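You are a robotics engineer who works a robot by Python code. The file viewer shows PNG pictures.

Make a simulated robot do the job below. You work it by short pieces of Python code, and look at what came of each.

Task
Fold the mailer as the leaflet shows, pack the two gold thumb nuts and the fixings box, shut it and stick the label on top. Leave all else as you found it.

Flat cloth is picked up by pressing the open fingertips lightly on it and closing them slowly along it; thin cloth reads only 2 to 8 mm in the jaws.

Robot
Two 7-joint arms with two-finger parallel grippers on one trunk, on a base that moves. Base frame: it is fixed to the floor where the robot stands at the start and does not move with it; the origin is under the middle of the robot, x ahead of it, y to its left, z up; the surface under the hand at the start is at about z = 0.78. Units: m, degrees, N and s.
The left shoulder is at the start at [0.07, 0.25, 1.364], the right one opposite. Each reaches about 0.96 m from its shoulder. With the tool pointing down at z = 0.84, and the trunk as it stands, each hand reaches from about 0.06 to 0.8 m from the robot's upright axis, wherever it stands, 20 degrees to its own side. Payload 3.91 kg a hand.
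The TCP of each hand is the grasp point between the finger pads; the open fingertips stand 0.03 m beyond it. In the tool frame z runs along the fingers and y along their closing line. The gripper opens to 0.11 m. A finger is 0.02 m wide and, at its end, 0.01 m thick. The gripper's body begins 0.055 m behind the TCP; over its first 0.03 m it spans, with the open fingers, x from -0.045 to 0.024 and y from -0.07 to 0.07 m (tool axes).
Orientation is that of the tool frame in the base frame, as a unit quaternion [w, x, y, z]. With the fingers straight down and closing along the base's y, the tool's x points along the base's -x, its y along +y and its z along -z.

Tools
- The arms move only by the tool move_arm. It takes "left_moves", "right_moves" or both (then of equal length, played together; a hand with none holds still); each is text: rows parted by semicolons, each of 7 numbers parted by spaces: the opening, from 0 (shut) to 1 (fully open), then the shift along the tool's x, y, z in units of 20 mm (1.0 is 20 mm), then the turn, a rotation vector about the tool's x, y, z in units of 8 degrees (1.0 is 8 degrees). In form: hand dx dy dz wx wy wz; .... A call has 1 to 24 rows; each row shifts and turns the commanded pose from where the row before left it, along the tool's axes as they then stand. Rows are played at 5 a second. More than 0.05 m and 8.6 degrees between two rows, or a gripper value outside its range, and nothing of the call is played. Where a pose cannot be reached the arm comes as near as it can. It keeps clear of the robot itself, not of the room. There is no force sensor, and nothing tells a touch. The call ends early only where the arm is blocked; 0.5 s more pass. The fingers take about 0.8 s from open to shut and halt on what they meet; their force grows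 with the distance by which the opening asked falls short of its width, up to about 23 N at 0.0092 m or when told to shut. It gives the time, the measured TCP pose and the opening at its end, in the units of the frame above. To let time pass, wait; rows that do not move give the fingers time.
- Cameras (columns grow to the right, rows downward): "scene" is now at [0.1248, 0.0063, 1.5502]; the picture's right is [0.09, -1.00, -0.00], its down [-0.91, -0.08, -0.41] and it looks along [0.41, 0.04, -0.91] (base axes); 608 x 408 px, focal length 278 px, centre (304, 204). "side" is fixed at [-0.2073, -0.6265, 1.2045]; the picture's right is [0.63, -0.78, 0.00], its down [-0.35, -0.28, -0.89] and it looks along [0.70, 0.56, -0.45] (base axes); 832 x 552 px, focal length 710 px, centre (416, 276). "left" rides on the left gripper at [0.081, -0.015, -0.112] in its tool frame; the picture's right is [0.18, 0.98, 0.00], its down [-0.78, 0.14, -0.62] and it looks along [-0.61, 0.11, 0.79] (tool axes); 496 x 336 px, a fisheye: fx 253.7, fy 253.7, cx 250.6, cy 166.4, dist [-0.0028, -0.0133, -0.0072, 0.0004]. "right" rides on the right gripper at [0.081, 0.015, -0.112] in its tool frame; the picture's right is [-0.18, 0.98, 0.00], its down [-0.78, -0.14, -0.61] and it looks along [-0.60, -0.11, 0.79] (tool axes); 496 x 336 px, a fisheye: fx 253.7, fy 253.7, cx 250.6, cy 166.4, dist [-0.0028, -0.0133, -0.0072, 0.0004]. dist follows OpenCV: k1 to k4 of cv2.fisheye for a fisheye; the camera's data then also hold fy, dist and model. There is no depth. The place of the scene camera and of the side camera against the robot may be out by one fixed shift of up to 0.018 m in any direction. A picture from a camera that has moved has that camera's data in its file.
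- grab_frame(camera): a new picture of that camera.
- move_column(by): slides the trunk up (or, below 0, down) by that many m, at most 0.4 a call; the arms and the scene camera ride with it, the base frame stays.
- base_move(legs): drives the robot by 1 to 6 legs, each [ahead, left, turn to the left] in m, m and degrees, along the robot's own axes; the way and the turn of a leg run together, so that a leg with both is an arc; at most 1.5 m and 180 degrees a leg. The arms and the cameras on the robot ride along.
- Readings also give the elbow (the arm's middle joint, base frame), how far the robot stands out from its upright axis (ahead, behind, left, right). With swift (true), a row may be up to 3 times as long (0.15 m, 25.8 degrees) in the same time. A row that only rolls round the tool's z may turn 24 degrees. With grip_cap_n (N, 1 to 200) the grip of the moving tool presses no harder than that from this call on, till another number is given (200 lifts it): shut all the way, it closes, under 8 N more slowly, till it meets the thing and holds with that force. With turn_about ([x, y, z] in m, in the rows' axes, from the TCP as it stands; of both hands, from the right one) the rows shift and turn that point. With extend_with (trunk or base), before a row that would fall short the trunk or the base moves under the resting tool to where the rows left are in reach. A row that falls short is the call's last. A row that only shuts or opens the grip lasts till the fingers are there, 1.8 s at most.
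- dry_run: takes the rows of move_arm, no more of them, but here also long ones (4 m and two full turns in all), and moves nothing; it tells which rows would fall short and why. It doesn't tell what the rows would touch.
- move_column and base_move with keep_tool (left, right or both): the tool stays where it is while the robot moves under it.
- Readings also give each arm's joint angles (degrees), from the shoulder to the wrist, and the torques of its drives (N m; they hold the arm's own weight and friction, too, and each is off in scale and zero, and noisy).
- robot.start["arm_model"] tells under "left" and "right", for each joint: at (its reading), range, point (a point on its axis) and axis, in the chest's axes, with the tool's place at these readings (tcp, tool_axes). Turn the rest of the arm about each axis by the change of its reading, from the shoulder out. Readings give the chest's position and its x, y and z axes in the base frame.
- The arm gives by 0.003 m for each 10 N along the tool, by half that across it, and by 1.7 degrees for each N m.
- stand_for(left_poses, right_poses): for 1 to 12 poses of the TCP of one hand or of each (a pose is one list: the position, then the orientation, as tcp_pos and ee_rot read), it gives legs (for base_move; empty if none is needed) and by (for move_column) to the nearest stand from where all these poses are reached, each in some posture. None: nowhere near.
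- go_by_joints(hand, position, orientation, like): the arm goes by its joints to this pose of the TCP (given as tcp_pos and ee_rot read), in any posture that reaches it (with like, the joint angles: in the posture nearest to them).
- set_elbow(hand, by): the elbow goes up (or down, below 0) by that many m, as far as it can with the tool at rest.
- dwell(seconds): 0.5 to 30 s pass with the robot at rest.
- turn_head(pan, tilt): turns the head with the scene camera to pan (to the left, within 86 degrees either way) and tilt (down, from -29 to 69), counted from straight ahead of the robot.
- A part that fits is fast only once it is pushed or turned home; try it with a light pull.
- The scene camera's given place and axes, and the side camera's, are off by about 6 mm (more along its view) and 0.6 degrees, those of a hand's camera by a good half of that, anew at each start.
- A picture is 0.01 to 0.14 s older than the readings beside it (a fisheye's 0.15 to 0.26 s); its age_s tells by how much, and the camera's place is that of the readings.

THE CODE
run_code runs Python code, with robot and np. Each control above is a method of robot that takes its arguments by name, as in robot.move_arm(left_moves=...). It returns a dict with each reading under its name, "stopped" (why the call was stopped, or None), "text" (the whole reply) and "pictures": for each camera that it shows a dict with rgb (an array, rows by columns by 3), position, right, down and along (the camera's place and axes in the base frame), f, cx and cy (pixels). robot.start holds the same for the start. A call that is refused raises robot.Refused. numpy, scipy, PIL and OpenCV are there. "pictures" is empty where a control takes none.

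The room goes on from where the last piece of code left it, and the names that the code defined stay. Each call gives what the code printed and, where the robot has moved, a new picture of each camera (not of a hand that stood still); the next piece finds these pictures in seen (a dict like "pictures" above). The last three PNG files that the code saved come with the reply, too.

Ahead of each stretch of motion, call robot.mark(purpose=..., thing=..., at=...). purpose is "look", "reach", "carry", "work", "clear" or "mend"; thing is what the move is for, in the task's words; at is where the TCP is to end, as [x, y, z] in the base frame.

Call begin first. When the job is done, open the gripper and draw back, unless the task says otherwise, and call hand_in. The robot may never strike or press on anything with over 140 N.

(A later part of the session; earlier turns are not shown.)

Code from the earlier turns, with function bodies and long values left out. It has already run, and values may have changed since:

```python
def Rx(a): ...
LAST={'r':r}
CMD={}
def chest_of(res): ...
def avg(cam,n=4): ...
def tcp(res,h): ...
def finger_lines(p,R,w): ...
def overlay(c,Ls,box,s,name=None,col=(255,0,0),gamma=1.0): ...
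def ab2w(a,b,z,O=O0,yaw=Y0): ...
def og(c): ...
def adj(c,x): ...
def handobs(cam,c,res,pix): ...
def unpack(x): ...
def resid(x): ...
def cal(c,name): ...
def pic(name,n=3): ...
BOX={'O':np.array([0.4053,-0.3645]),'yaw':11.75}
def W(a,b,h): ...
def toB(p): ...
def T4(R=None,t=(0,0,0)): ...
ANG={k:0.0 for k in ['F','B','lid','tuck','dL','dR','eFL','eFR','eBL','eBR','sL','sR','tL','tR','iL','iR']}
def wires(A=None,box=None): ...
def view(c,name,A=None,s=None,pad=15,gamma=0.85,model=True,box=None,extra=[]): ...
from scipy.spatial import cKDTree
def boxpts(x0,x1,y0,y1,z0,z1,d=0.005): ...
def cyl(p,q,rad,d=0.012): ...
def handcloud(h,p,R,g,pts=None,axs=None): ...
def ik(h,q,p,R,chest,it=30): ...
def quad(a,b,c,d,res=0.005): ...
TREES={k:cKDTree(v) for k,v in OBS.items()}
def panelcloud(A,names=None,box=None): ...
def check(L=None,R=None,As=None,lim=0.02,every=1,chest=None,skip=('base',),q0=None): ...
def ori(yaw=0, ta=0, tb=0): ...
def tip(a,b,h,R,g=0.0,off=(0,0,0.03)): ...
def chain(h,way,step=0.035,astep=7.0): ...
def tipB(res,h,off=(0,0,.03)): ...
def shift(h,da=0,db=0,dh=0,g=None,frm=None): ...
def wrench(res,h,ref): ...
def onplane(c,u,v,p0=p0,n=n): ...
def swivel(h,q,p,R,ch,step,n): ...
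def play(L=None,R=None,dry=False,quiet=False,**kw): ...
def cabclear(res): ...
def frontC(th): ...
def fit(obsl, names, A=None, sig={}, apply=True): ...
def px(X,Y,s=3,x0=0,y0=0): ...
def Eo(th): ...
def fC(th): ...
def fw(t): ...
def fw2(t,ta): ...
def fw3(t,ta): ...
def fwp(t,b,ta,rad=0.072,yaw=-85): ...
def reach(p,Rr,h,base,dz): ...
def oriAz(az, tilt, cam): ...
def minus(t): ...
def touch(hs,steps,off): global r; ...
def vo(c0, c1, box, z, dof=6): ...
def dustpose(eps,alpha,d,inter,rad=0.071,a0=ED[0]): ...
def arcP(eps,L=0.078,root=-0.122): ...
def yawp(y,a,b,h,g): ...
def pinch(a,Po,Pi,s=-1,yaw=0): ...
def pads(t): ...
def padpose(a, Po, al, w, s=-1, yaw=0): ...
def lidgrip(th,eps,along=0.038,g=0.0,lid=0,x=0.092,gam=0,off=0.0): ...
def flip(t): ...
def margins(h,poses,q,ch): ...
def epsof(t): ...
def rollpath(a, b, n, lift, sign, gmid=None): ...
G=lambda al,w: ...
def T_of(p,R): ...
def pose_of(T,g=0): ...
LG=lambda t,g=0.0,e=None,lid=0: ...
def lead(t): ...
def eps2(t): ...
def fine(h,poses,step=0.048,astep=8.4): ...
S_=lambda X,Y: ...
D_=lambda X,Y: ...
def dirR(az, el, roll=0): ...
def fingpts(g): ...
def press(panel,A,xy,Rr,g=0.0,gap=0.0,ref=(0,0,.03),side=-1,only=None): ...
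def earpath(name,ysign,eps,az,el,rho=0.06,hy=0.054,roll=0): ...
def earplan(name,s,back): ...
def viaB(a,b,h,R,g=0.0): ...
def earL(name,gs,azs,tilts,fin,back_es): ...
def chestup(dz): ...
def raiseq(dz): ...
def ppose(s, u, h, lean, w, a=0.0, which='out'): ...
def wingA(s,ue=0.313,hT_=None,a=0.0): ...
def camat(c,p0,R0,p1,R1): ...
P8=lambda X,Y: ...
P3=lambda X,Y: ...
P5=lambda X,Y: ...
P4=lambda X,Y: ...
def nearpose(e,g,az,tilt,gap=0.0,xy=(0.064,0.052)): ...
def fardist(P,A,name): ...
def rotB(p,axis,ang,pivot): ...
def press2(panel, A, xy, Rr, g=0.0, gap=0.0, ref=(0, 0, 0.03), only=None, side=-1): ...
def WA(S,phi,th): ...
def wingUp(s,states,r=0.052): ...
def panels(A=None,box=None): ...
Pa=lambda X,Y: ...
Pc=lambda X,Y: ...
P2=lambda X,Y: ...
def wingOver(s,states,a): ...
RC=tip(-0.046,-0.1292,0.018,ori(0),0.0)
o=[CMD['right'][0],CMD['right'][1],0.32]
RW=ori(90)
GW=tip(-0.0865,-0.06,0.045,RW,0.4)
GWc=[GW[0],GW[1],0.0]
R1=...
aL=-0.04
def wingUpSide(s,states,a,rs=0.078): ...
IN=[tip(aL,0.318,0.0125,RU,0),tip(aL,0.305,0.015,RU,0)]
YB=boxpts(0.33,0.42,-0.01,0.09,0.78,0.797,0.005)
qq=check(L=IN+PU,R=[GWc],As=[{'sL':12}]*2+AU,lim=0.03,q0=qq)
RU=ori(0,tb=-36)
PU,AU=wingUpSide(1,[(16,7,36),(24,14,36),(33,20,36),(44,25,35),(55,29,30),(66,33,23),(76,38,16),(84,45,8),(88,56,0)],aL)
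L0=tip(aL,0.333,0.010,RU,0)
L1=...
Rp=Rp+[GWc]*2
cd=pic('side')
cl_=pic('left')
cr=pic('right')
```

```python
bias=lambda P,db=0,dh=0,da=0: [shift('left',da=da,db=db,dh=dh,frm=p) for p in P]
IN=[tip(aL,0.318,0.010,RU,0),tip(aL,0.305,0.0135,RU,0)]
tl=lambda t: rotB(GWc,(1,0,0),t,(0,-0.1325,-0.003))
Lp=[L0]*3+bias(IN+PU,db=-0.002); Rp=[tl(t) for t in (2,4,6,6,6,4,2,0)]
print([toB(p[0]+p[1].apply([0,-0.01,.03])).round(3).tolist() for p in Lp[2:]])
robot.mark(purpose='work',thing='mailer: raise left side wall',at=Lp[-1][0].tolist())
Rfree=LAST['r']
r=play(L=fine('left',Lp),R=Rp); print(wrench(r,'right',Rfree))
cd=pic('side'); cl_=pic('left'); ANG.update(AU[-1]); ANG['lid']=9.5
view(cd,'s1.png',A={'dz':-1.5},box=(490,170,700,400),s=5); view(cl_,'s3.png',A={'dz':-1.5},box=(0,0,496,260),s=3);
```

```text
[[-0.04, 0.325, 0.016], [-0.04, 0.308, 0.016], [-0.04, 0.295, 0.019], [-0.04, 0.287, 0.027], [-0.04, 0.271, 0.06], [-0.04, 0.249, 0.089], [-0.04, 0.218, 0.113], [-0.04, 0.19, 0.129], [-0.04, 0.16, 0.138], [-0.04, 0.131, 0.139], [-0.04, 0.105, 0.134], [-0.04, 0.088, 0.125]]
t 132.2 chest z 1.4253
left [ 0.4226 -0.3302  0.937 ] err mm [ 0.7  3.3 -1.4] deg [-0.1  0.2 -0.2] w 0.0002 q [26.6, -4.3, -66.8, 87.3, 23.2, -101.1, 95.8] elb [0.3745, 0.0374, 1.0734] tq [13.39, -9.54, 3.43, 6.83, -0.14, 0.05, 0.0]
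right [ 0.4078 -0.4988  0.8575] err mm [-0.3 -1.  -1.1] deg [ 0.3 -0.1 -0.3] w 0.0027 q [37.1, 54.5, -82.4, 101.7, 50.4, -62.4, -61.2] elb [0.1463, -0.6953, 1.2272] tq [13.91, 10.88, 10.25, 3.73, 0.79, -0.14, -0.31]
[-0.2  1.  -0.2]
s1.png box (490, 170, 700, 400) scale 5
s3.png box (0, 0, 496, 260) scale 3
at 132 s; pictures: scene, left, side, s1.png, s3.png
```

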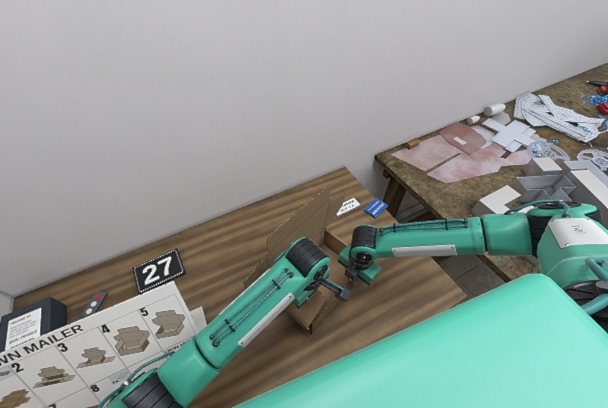

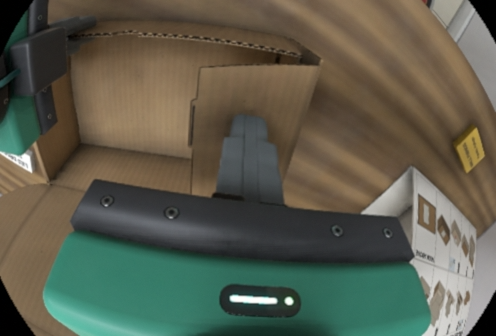

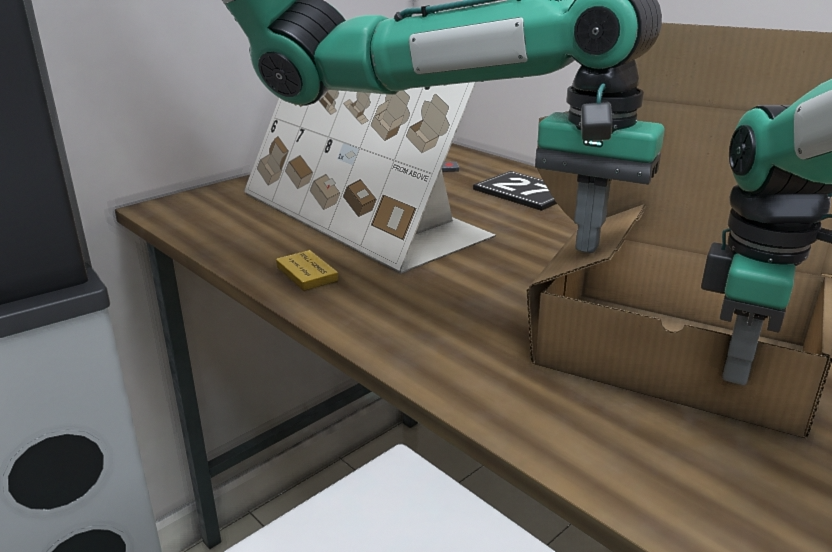

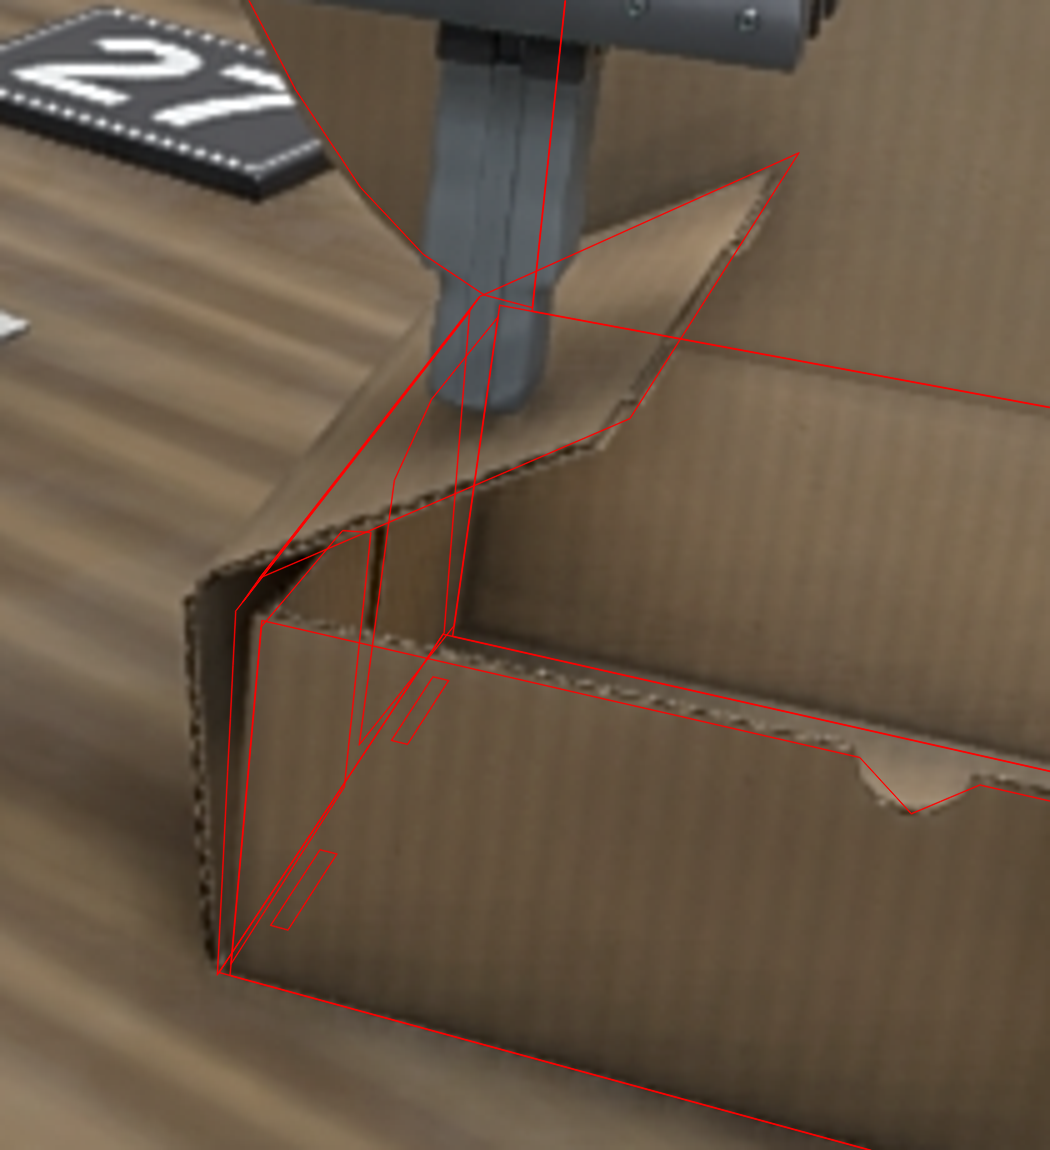

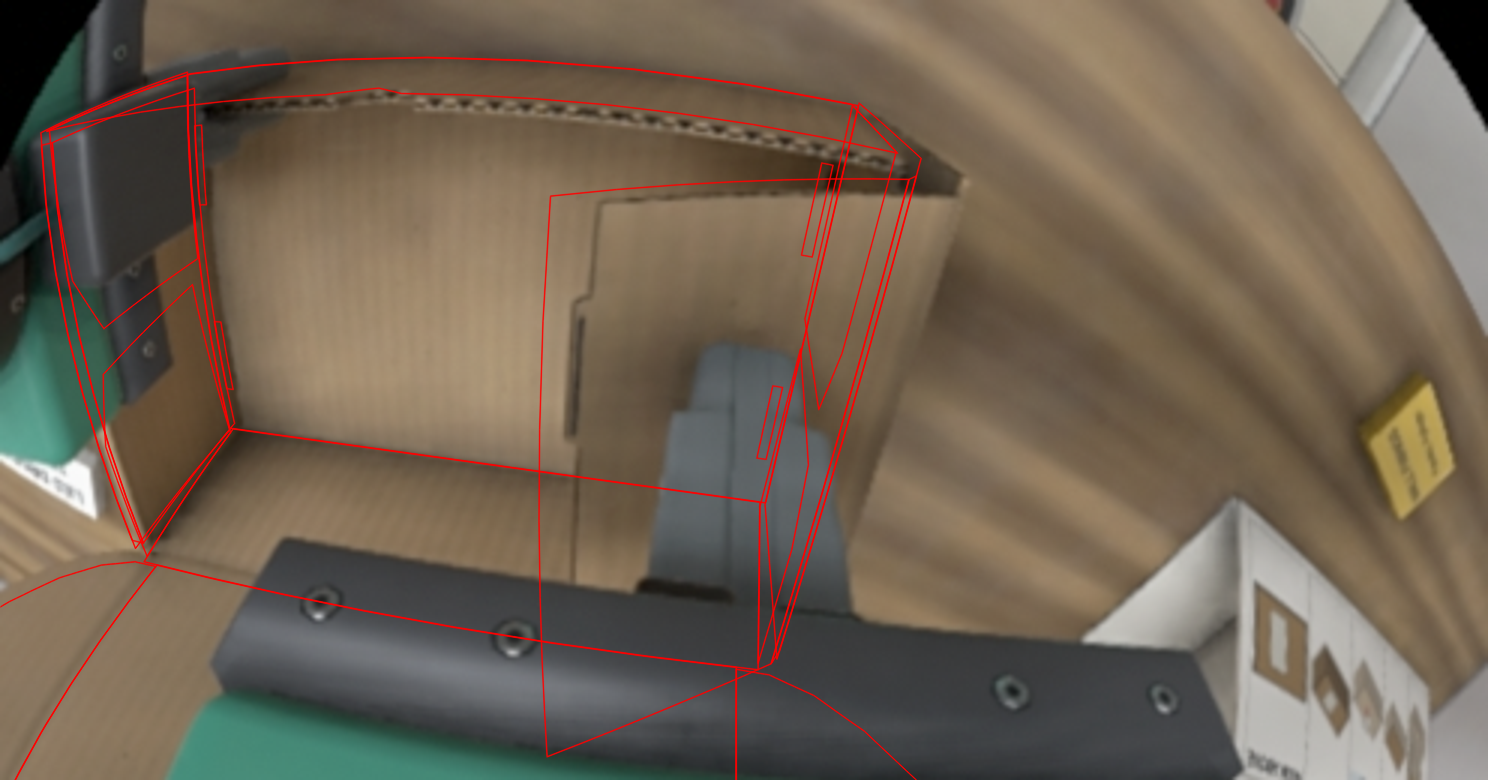

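```python
Pa=lambda X,Y: px(X,Y,5,490,170); ANG['dz']=-1.5
obs=[(cd,'iL',(0.085,0.0805),Pa(600,443)),(cd,'iL',(0.085,-0.0805),Pa(778,165)),(cd,'sL',(0.0885,0.0875),Pa(192,600)),(cd,'base',(-.0865,.1325),Pa(213,965)),(cd,'F',(0.0875,-0.13),Pa(256,614)),
     (cd,'base',(-.0865,-.1325),np.array([807.5,435.5])),
     (cl_,'iL',(0.085,0.0805),P3(600,203)),(cl_,'sL',(0.0885,0.0875),P3(962,180)),(cl_,'F',(0.0875,-0.13),P3(905,162))]
fit(obs,['x','y','yaw','sL','iL','F'])
r=LAST['r']; M=panels()['MiL']; p,R=tcp(r,'left'); print('back corner in panel',(np.linalg.inv(M)@np.r_[p+R.apply([0,-0.009,.029]),1]).round(4)); print(tipB(r,'left'),pads(CMD['left']))
view(cd,'s1.png',box=(490,170,700,400),s=5); ANG['dz']=0
```

```text
{'x': np.float64(2.4), 'y': np.float64(2.3), 'yaw': np.float64(-0.1), 'sL': np.float64(-5.8), 'iL': np.float64(11.5), 'F': np.float64(-0.7)} res [-1.5 -0.4 -2.3  2.  -0.4 -0.7  0.3 -0.4 -0.1  0.1 -3.5  1.  -0.9  0.3
 -0.9 -0.3 -0.7 -0.1]
{'O': array([ 0.4831316 , -0.41929189]), 'yaw': np.float64(11.506436726183535)} {'F': 89, 'B': 85, 'lid': 10, 'tuck': -3, 'dR': 3, 'eFL': 90, 'eFR': 90, 'eBL': 90, 'eBR': 90, 'sL': 82, 'sR': 90, 'tL': 28, 'tR': 90, 'iL': 39, 'iR': 90, 'dz': -2}
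back corner in panel [ 0.0606  0.0417 -0.0013  1.    ]
[-0.04166866  0.09932855  0.1234003 ] [array([-0.0429,  0.0963,  0.1248]), array([-0.0429,  0.0963,  0.1248])]
s1.png box (490, 170, 700, 400) scale 5
at 132 s; pictures: s1.png
```

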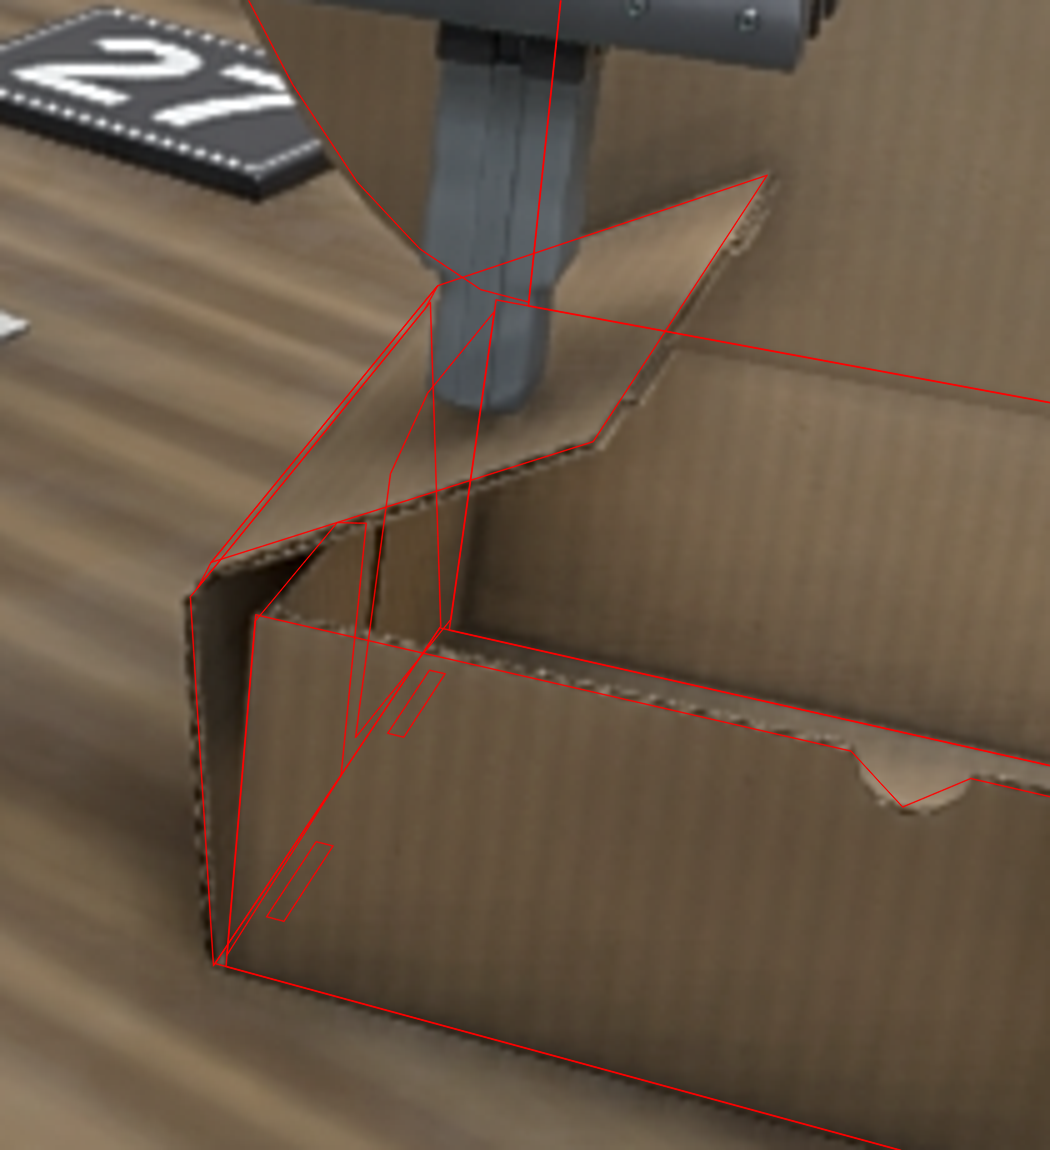

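```python
aL=-0.043
PB_,AB_=wingOver(1,[(31,63,0.053,0.012),(33,67,0.056,0.028),(37,74,0.058,0.045),(41,82,0.060,0.061),(46,92,0.062,0.073),(52,104,0.064,0.073),(59,118,0.066,0.068)],aL)
PB_=bias(PB_,db=-0.0025)
for p in PB_: print(pads(p))
check(L=PB_,As=AB_)
Lfree=LAST['r']
robot.mark(purpose='work',thing='mailer: roll left inner panel over',at=PB_[-1][0].tolist())
r=play(L=PB_); print(wrench(r,'left',Lfree),wrench(r,'right',Rfree))
cd=pic('side'); cl_=pic('left'); ANG.update(AB_[-1])
view(cd,'s1.png',A={'dz':-1.5},box=(490,200,700,400),s=5); view(cl_,'s3.png',A={'dz':-1.5},box=(100,0,400,220),s=4);
```

```text
[array([-0.043 ,  0.0818,  0.1215]), array([-0.043 ,  0.0938,  0.1215])]
[array([-0.043 ,  0.0767,  0.1187]), array([-0.043 ,  0.1047,  0.1187])]
[array([-0.043 ,  0.0711,  0.1117]), array([-0.043 ,  0.1161,  0.1117])]
[array([-0.043 ,  0.0664,  0.1025]), array([-0.043 ,  0.1274,  0.1025])]
[array([-0.043 ,  0.063 ,  0.0902]), array([-0.043 ,  0.136 ,  0.0902])]
[array([-0.043 ,  0.0621,  0.0763]), array([-0.043 ,  0.1351,  0.0763])]
[array([-0.043 ,  0.0651,  0.06  ]), array([-0.043 ,  0.1331,  0.06  ])]
left q [ 25.  -5. -68.  78.  22. -92.  94.] elbow [0.365 0.035 1.069]
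right q [ 38.  54. -82. 101.  51. -63. -61.] elbow [ 0.15  -0.695  1.227]
left fing - iL 1mm@2; right fing - F 1mm@0; HANDS Lbody Rarm 10mm@0; left fing - tL 1mm@6; left fing - eFL 3mm@6; left fing - sL 1mm@6
t 134.1 chest z 1.4262
left [ 0.4211 -0.3309  0.8973] err mm [-0.1 -0.2 23.7] deg [ 2.5  0.4 -0.1] w 0.0688 q [25.8, -5.8, -67.5, 79.8, 21.7, -97.6, 94.1] elb [0.3682, 0.0285, 1.0745] tq [-3.51, 7.84, -4.68, -9.17, 0.18, 2.93, 0.0]
right [ 0.4066 -0.4994  0.856 ] err mm [-1.5 -1.6 -2.6] deg [ 0.2 -0.6 -0.2] w 0.0027 q [37.1, 54.5, -82.3, 101.3, 50.2, -62.0, -61.5] elb [0.147, -0.6933, 1.2274] tq [13.07, 10.6, 8.79, 3.86, 0.83, -0.68, -0.15]
[ -0.9  -9.2 -58.8] [-2.   1.3 -0.7]
s1.png box (490, 200, 700, 400) scale 5
s3.png box (100, 0, 400, 220) scale 4
at 135 s; pictures: scene, left, side, s1.png, s3.png
```

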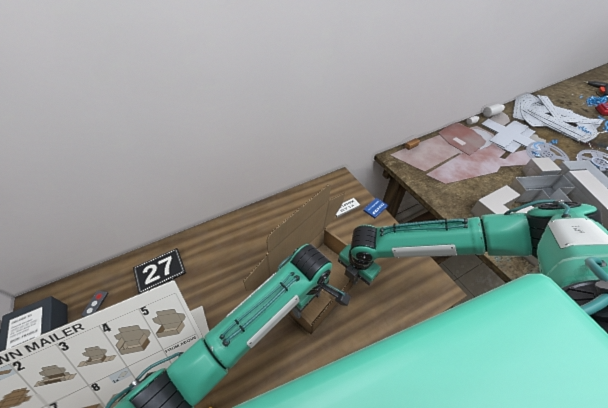

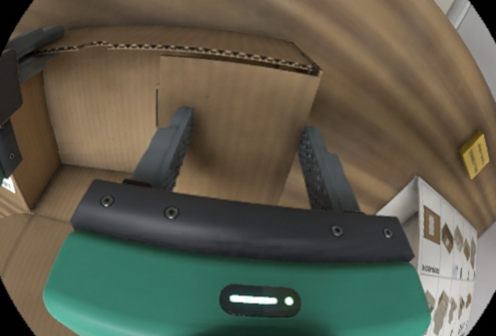

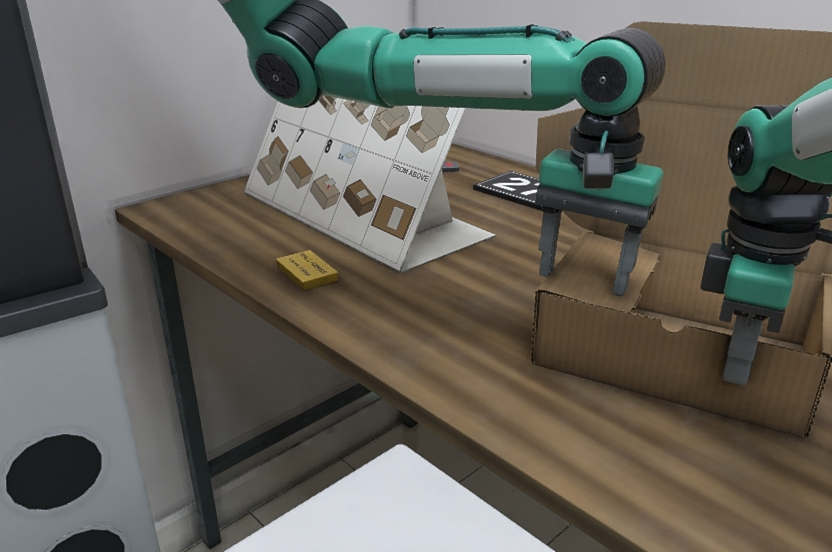

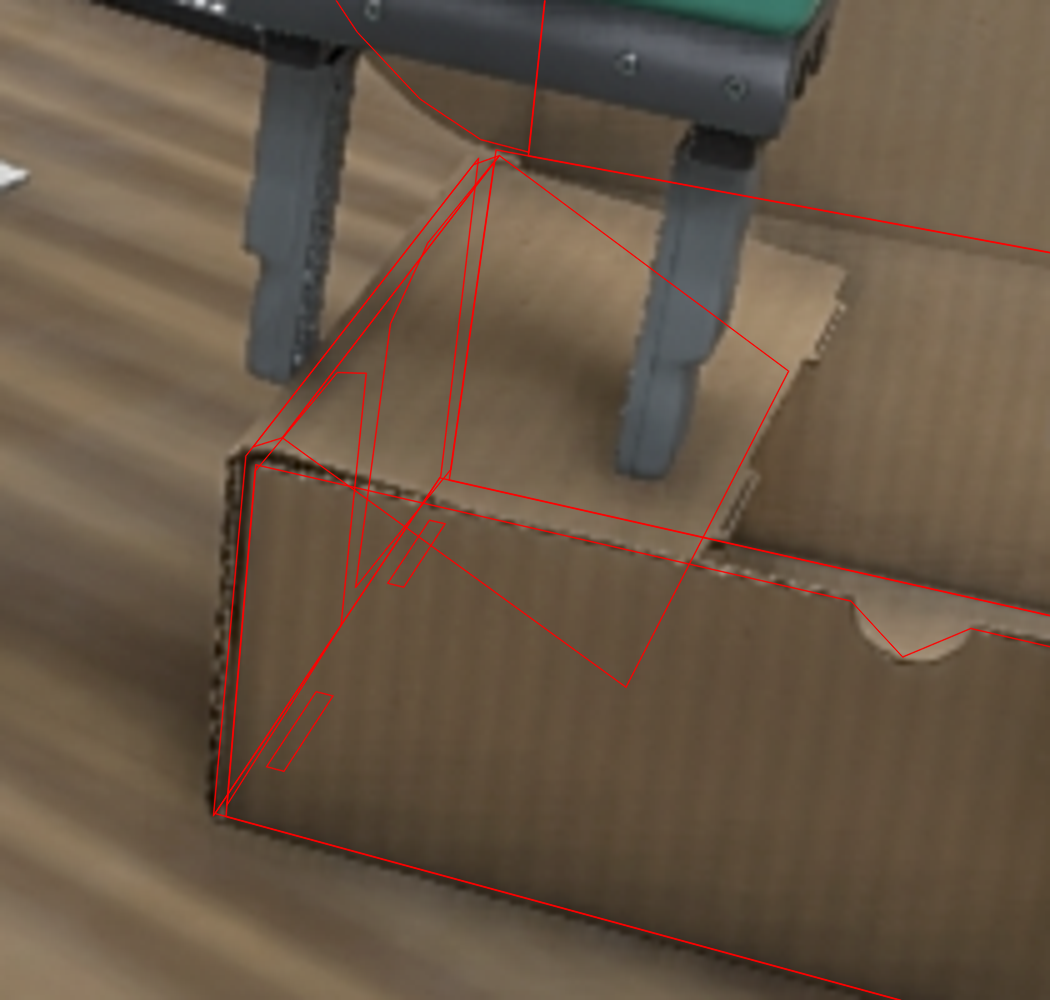

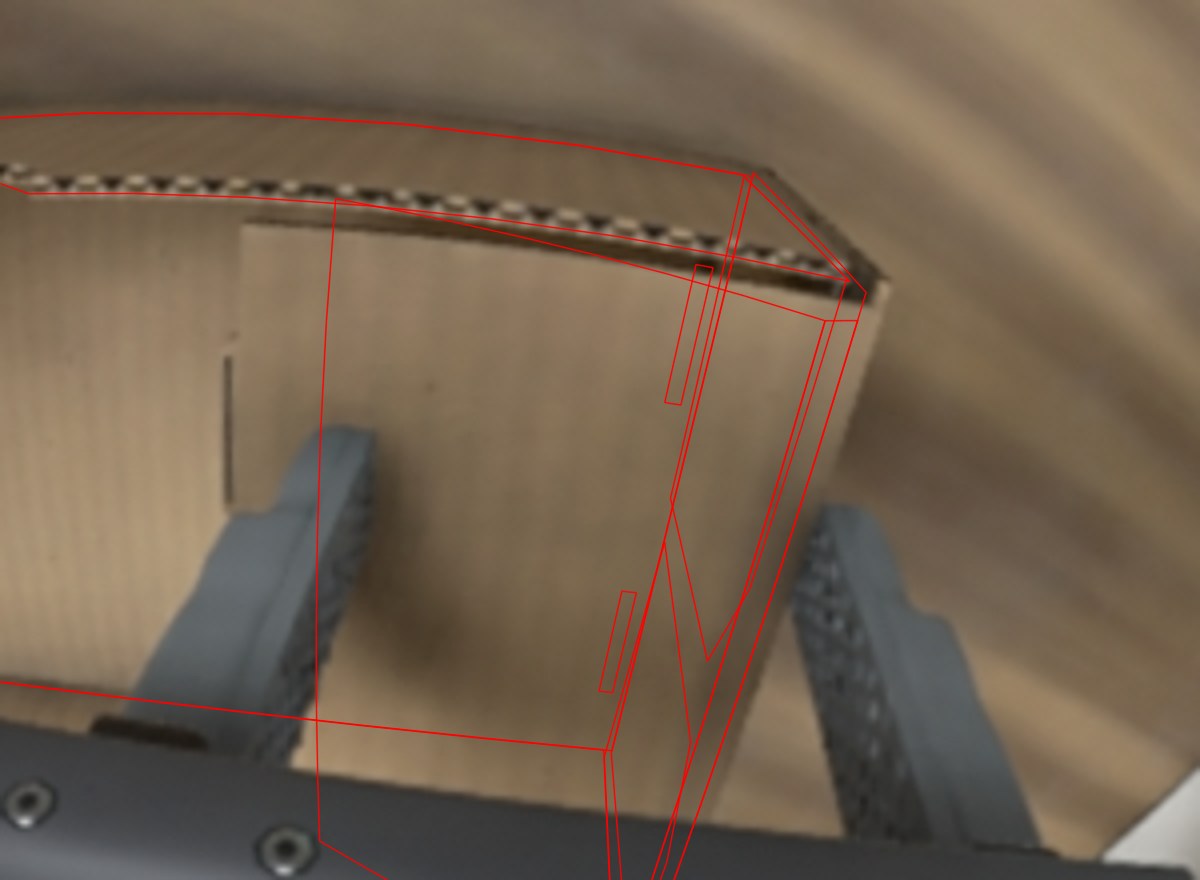

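```python
def strad(s,ui,uo,h,a,ln=0): return ppose(s,ui,h,ln,uo-ui,a,'in')
P=[strad(1,0.0645,0.1325,0.082,aL),strad(1,0.063,0.137,0.0905,aL),strad(1,0.0605,0.1405,0.0905,aL),strad(1,0.060,0.140,0.086,aL),strad(1,0.060,0.140,0.077,aL),strad(1,0.0615,0.1345,0.068,aL)]
robot.mark(purpose='mend',thing='mailer: roll left inner panel over',at=P[-1][0].tolist())
r=play(L=P); print(wrench(r,'left',Lfree),wrench(r,'right',Rfree))
cd=pic('side'); cl_=pic('left'); ANG.update({'sL':90,'tL':52,'iL':58})
view(cd,'s1.png',A={'dz':-1.5},box=(490,200,700,400),s=5); view(cl_,'s3.png',A={'dz':-1.5},box=(100,0,400,220),s=4);
```

```text
t 136.3 chest z 1.4254
left [ 0.4202 -0.3338  0.8979] err mm [-1.2 -2.  16.3] deg [ 2.   0.3 -0.4] w 0.0735 q [25.9, -5.7, -67.8, 80.4, 21.9, -97.4, 94.4] elb [0.3683, 0.0297, 1.0737] tq [0.74, 1.05, -3.01, -4.15, 0.48, 2.38, 0.02]
right [ 0.4064 -0.4995  0.8562] err mm [-1.7 -1.7 -2.4] deg [ 0.3 -0.4 -0.1] w 0.0027 q [37.1, 54.5, -82.4, 101.5, 50.1, -62.2, -61.3] elb [0.147, -0.6955, 1.2296] tq [13.41, 10.02, 9.69, 4.67, 0.72, -0.17, -0.09]
[ -2.8  -8.1 -41.9] [-0.3  2.  -0.5]
s1.png box (490, 200, 700, 400) scale 5
s3.png box (100, 0, 400, 220) scale 4
at 136 s; pictures: scene, left, side, s1.png, s3.png
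```

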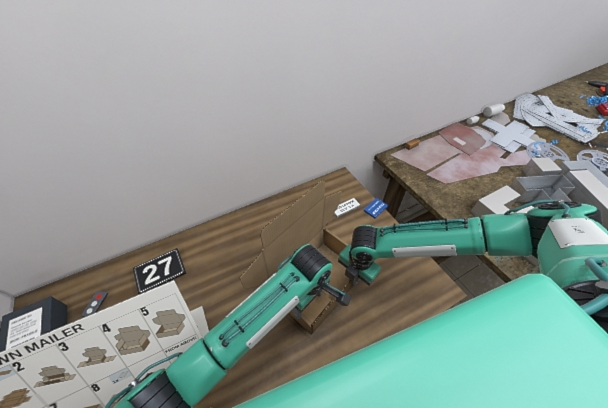

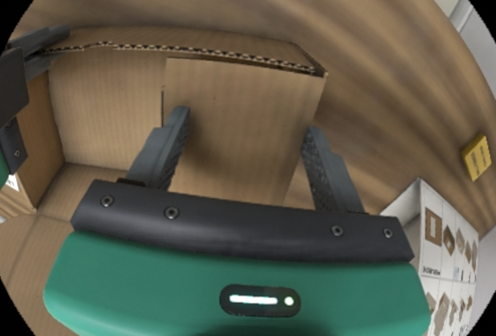

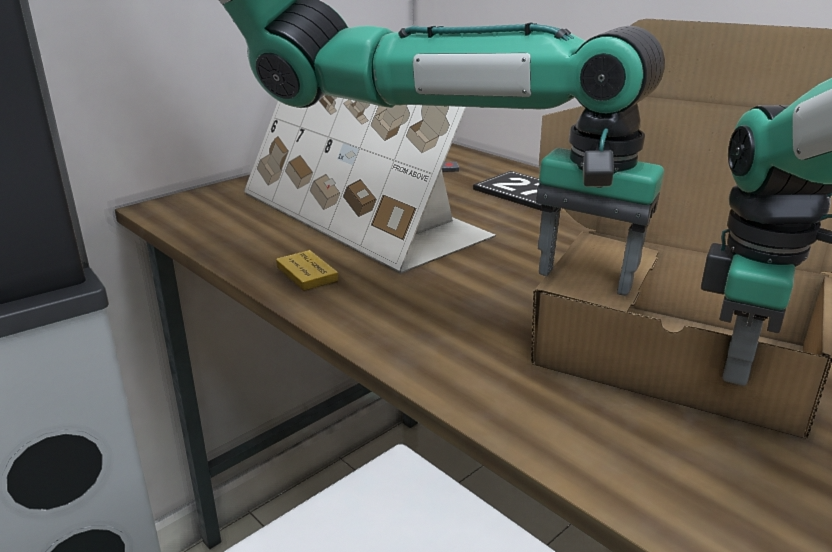

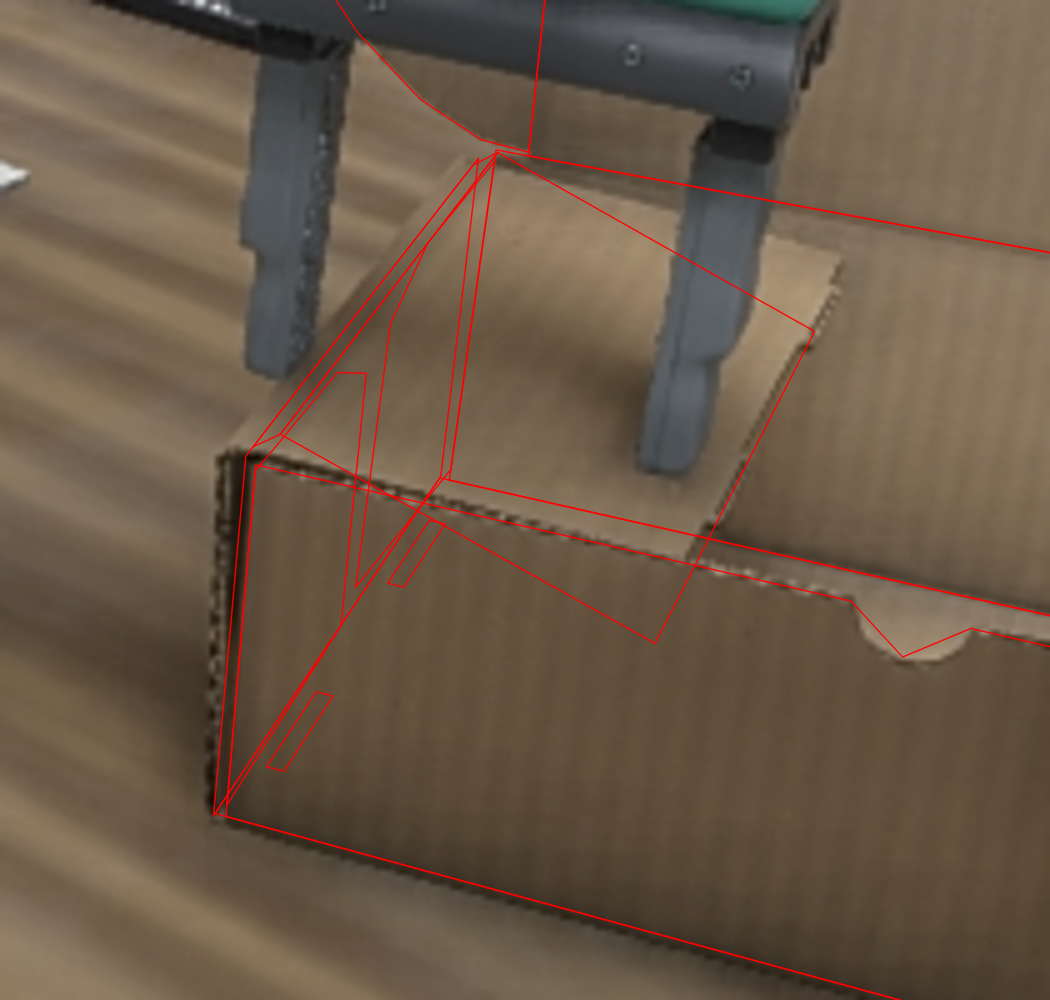

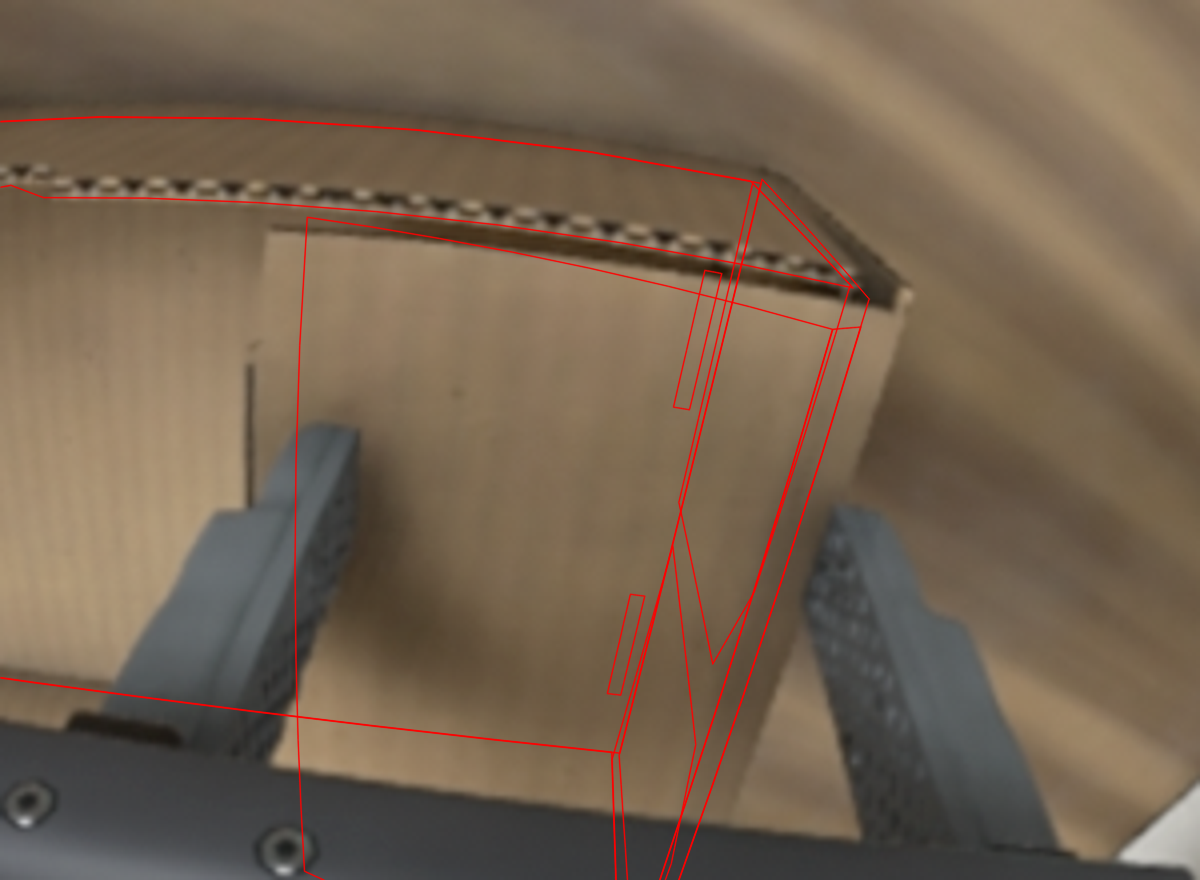

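```python
P=[strad(1,0.0675,0.1295,0.080,aL),strad(1,0.070,0.132,0.087,aL,-3),strad(1,0.072,0.150,0.088,aL,-6),strad(1,0.072,0.166,0.088,aL,-5),strad(1,0.072,0.166,0.083,aL,-2),strad(1,0.072,0.166,0.079,aL,0)]
for p in P: print(pads(p))
r=play(L=P); print(wrench(r,'left',Lfree),wrench(r,'right',Rfree))
cd=pic('side'); cl_=pic('left'); ANG.update({'sL':84,'tL':62,'iL':42})
view(cd,'s1.png',A={'dz':-1.5},box=(490,200,700,400),s=5); view(cl_,'s3.png',A={'dz':-1.5},box=(100,0,400,220),s=4);
```

```text
[array([-0.043 ,  0.0675,  0.08  ]), array([-0.043 ,  0.1295,  0.08  ])]
[array([-0.043,  0.07 ,  0.087]), array([-0.043 ,  0.1319,  0.0902])]
[array([-0.043,  0.072,  0.088]), array([-0.043 ,  0.1496,  0.0962])]
[array([-0.043,  0.072,  0.088]), array([-0.043 ,  0.1656,  0.0962])]
[array([-0.043,  0.072,  0.083]), array([-0.043 ,  0.1659,  0.0863])]
[array([-0.043,  0.072,  0.079]), array([-0.043,  0.166,  0.079])]
t 138.2 chest z 1.4257
left [ 0.4143 -0.3103  0.8939] err mm [-3.   1.   1.3] deg [-0.5 -0.3 -0. ] w 0.0945 q [23.8, -1.4, -68.1, 86.3, 21.4, -95.7, 95.3] elb [0.3652, 0.0611, 1.0646] tq [11.52, -6.85, 3.11, 6.54, -0.09, -0.54, 0.07]
right [ 0.4073 -0.4994  0.8562] err mm [-0.8 -1.6 -2.4] deg [ 0.1 -0.2  0. ] w 0.0027 q [37.1, 54.5, -82.4, 101.8, 50.0, -62.5, -61.1] elb [0.1477, -0.6946, 1.2299] tq [14.58, 11.36, 10.85, 3.31, 0.48, -0.17, -0.16]
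[-0.1  3.2 -1.7] [ 0.5 -0.3 -0.1]
s1.png box (490, 200, 700, 400) scale 5
s3.png box (100, 0, 400, 220) scale 4
at 138 s; pictures: scene, left, side, s1.png, s3.png
```

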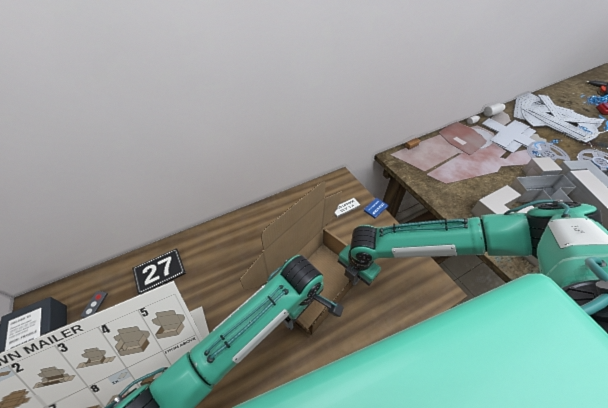

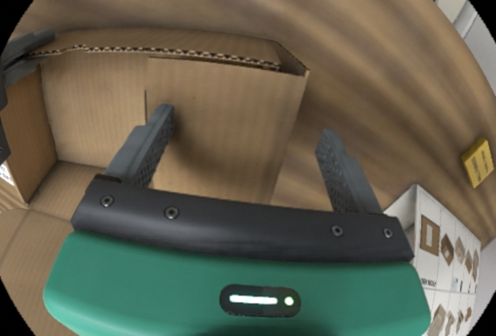

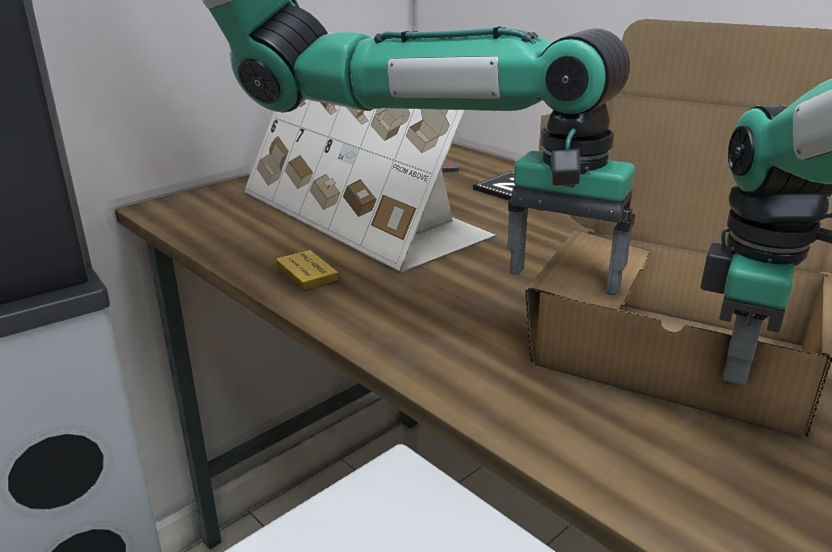

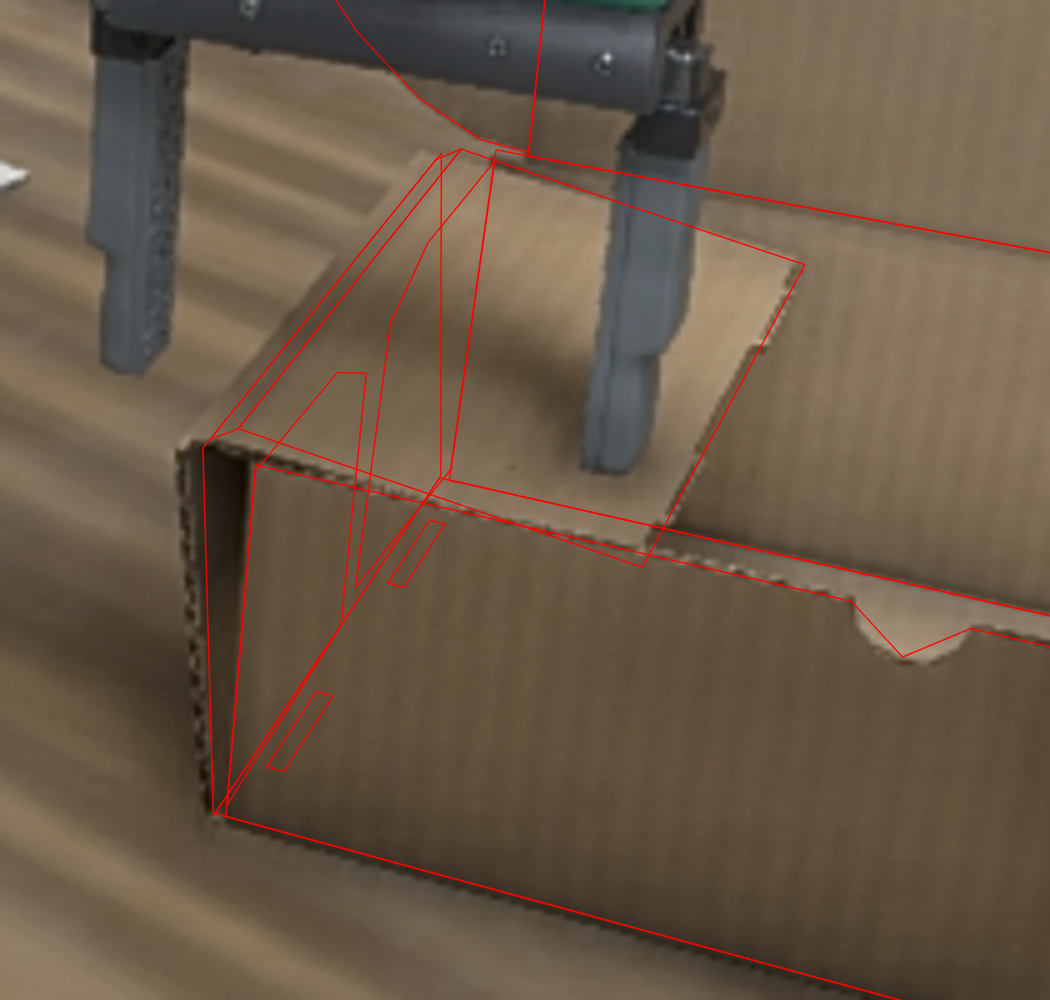

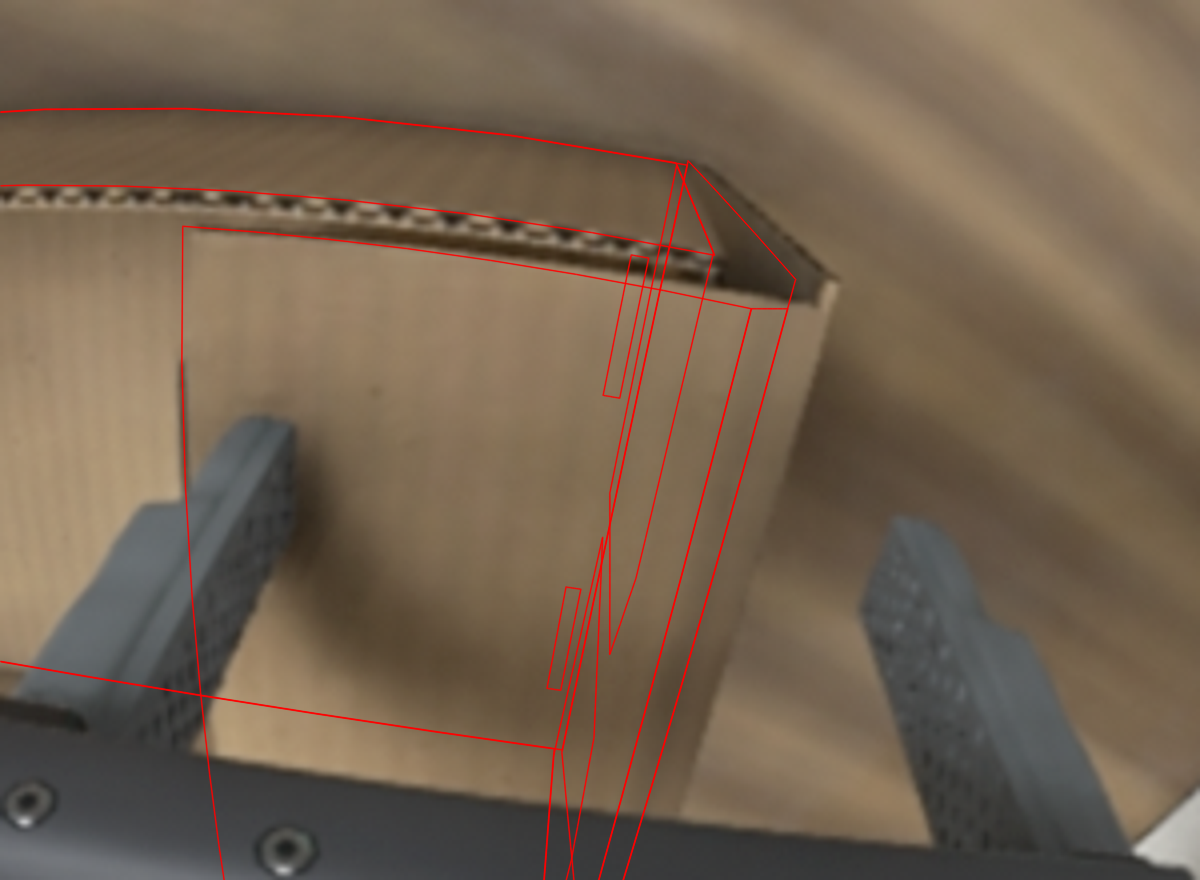

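```python
P=[strad(1,0.071,0.152,0.079,aL),strad(1,0.068,0.140,0.079,aL),strad(1,0.066,0.1335,0.078,aL),strad(1,0.066,0.1335,0.072,aL),strad(1,0.066,0.1335,0.064,aL)]
robot.mark(purpose='work',thing='mailer: roll left inner panel down',at=P[-1][0].tolist())
r=play(L=P); print(wrench(r,'left',Lfree),wrench(r,'right',Rfree))
cd=pic('side'); cl_=pic('left'); ANG.update({'sL':90,'tL':68,'iL':46})
view(cd,'s1.png',A={'dz':-1.5},box=(490,200,700,400),s=5); view(cl_,'s3.png',A={'dz':-1.5},box=(100,0,400,220),s=4);
```

```text
t 140.2 chest z 1.4257
left [ 0.4193 -0.3275  0.877 ] err mm [-1.8  2.6 -0.6] deg [-0.2 -0.  -0.1] w 0.0672 q [24.4, -4.0, -68.1, 80.3, 21.0, -92.9, 94.0] elb [0.3614, 0.0426, 1.0689] tq [13.22, -8.93, 3.69, 7.54, 0.01, -0.27, 0.0]
right [ 0.4074 -0.4995  0.8562] err mm [-0.7 -1.7 -2.4] deg [ 0.1 -0.2 -0.1] w 0.0027 q [37.1, 54.5, -82.4, 101.8, 49.9, -62.5, -61.0] elb [0.1477, -0.6946, 1.2299] tq [14.29, 10.18, 10.74, 2.82, 0.59, -0.02, -0.14]
[-0.3  1.8  1.8] [ 1.4  0.4 -2.3]
s1.png box (490, 200, 700, 400) scale 5
s3.png box (100, 0, 400, 220) scale 4
at 140 s; pictures: scene, left, side, s1.png, s3.png
```

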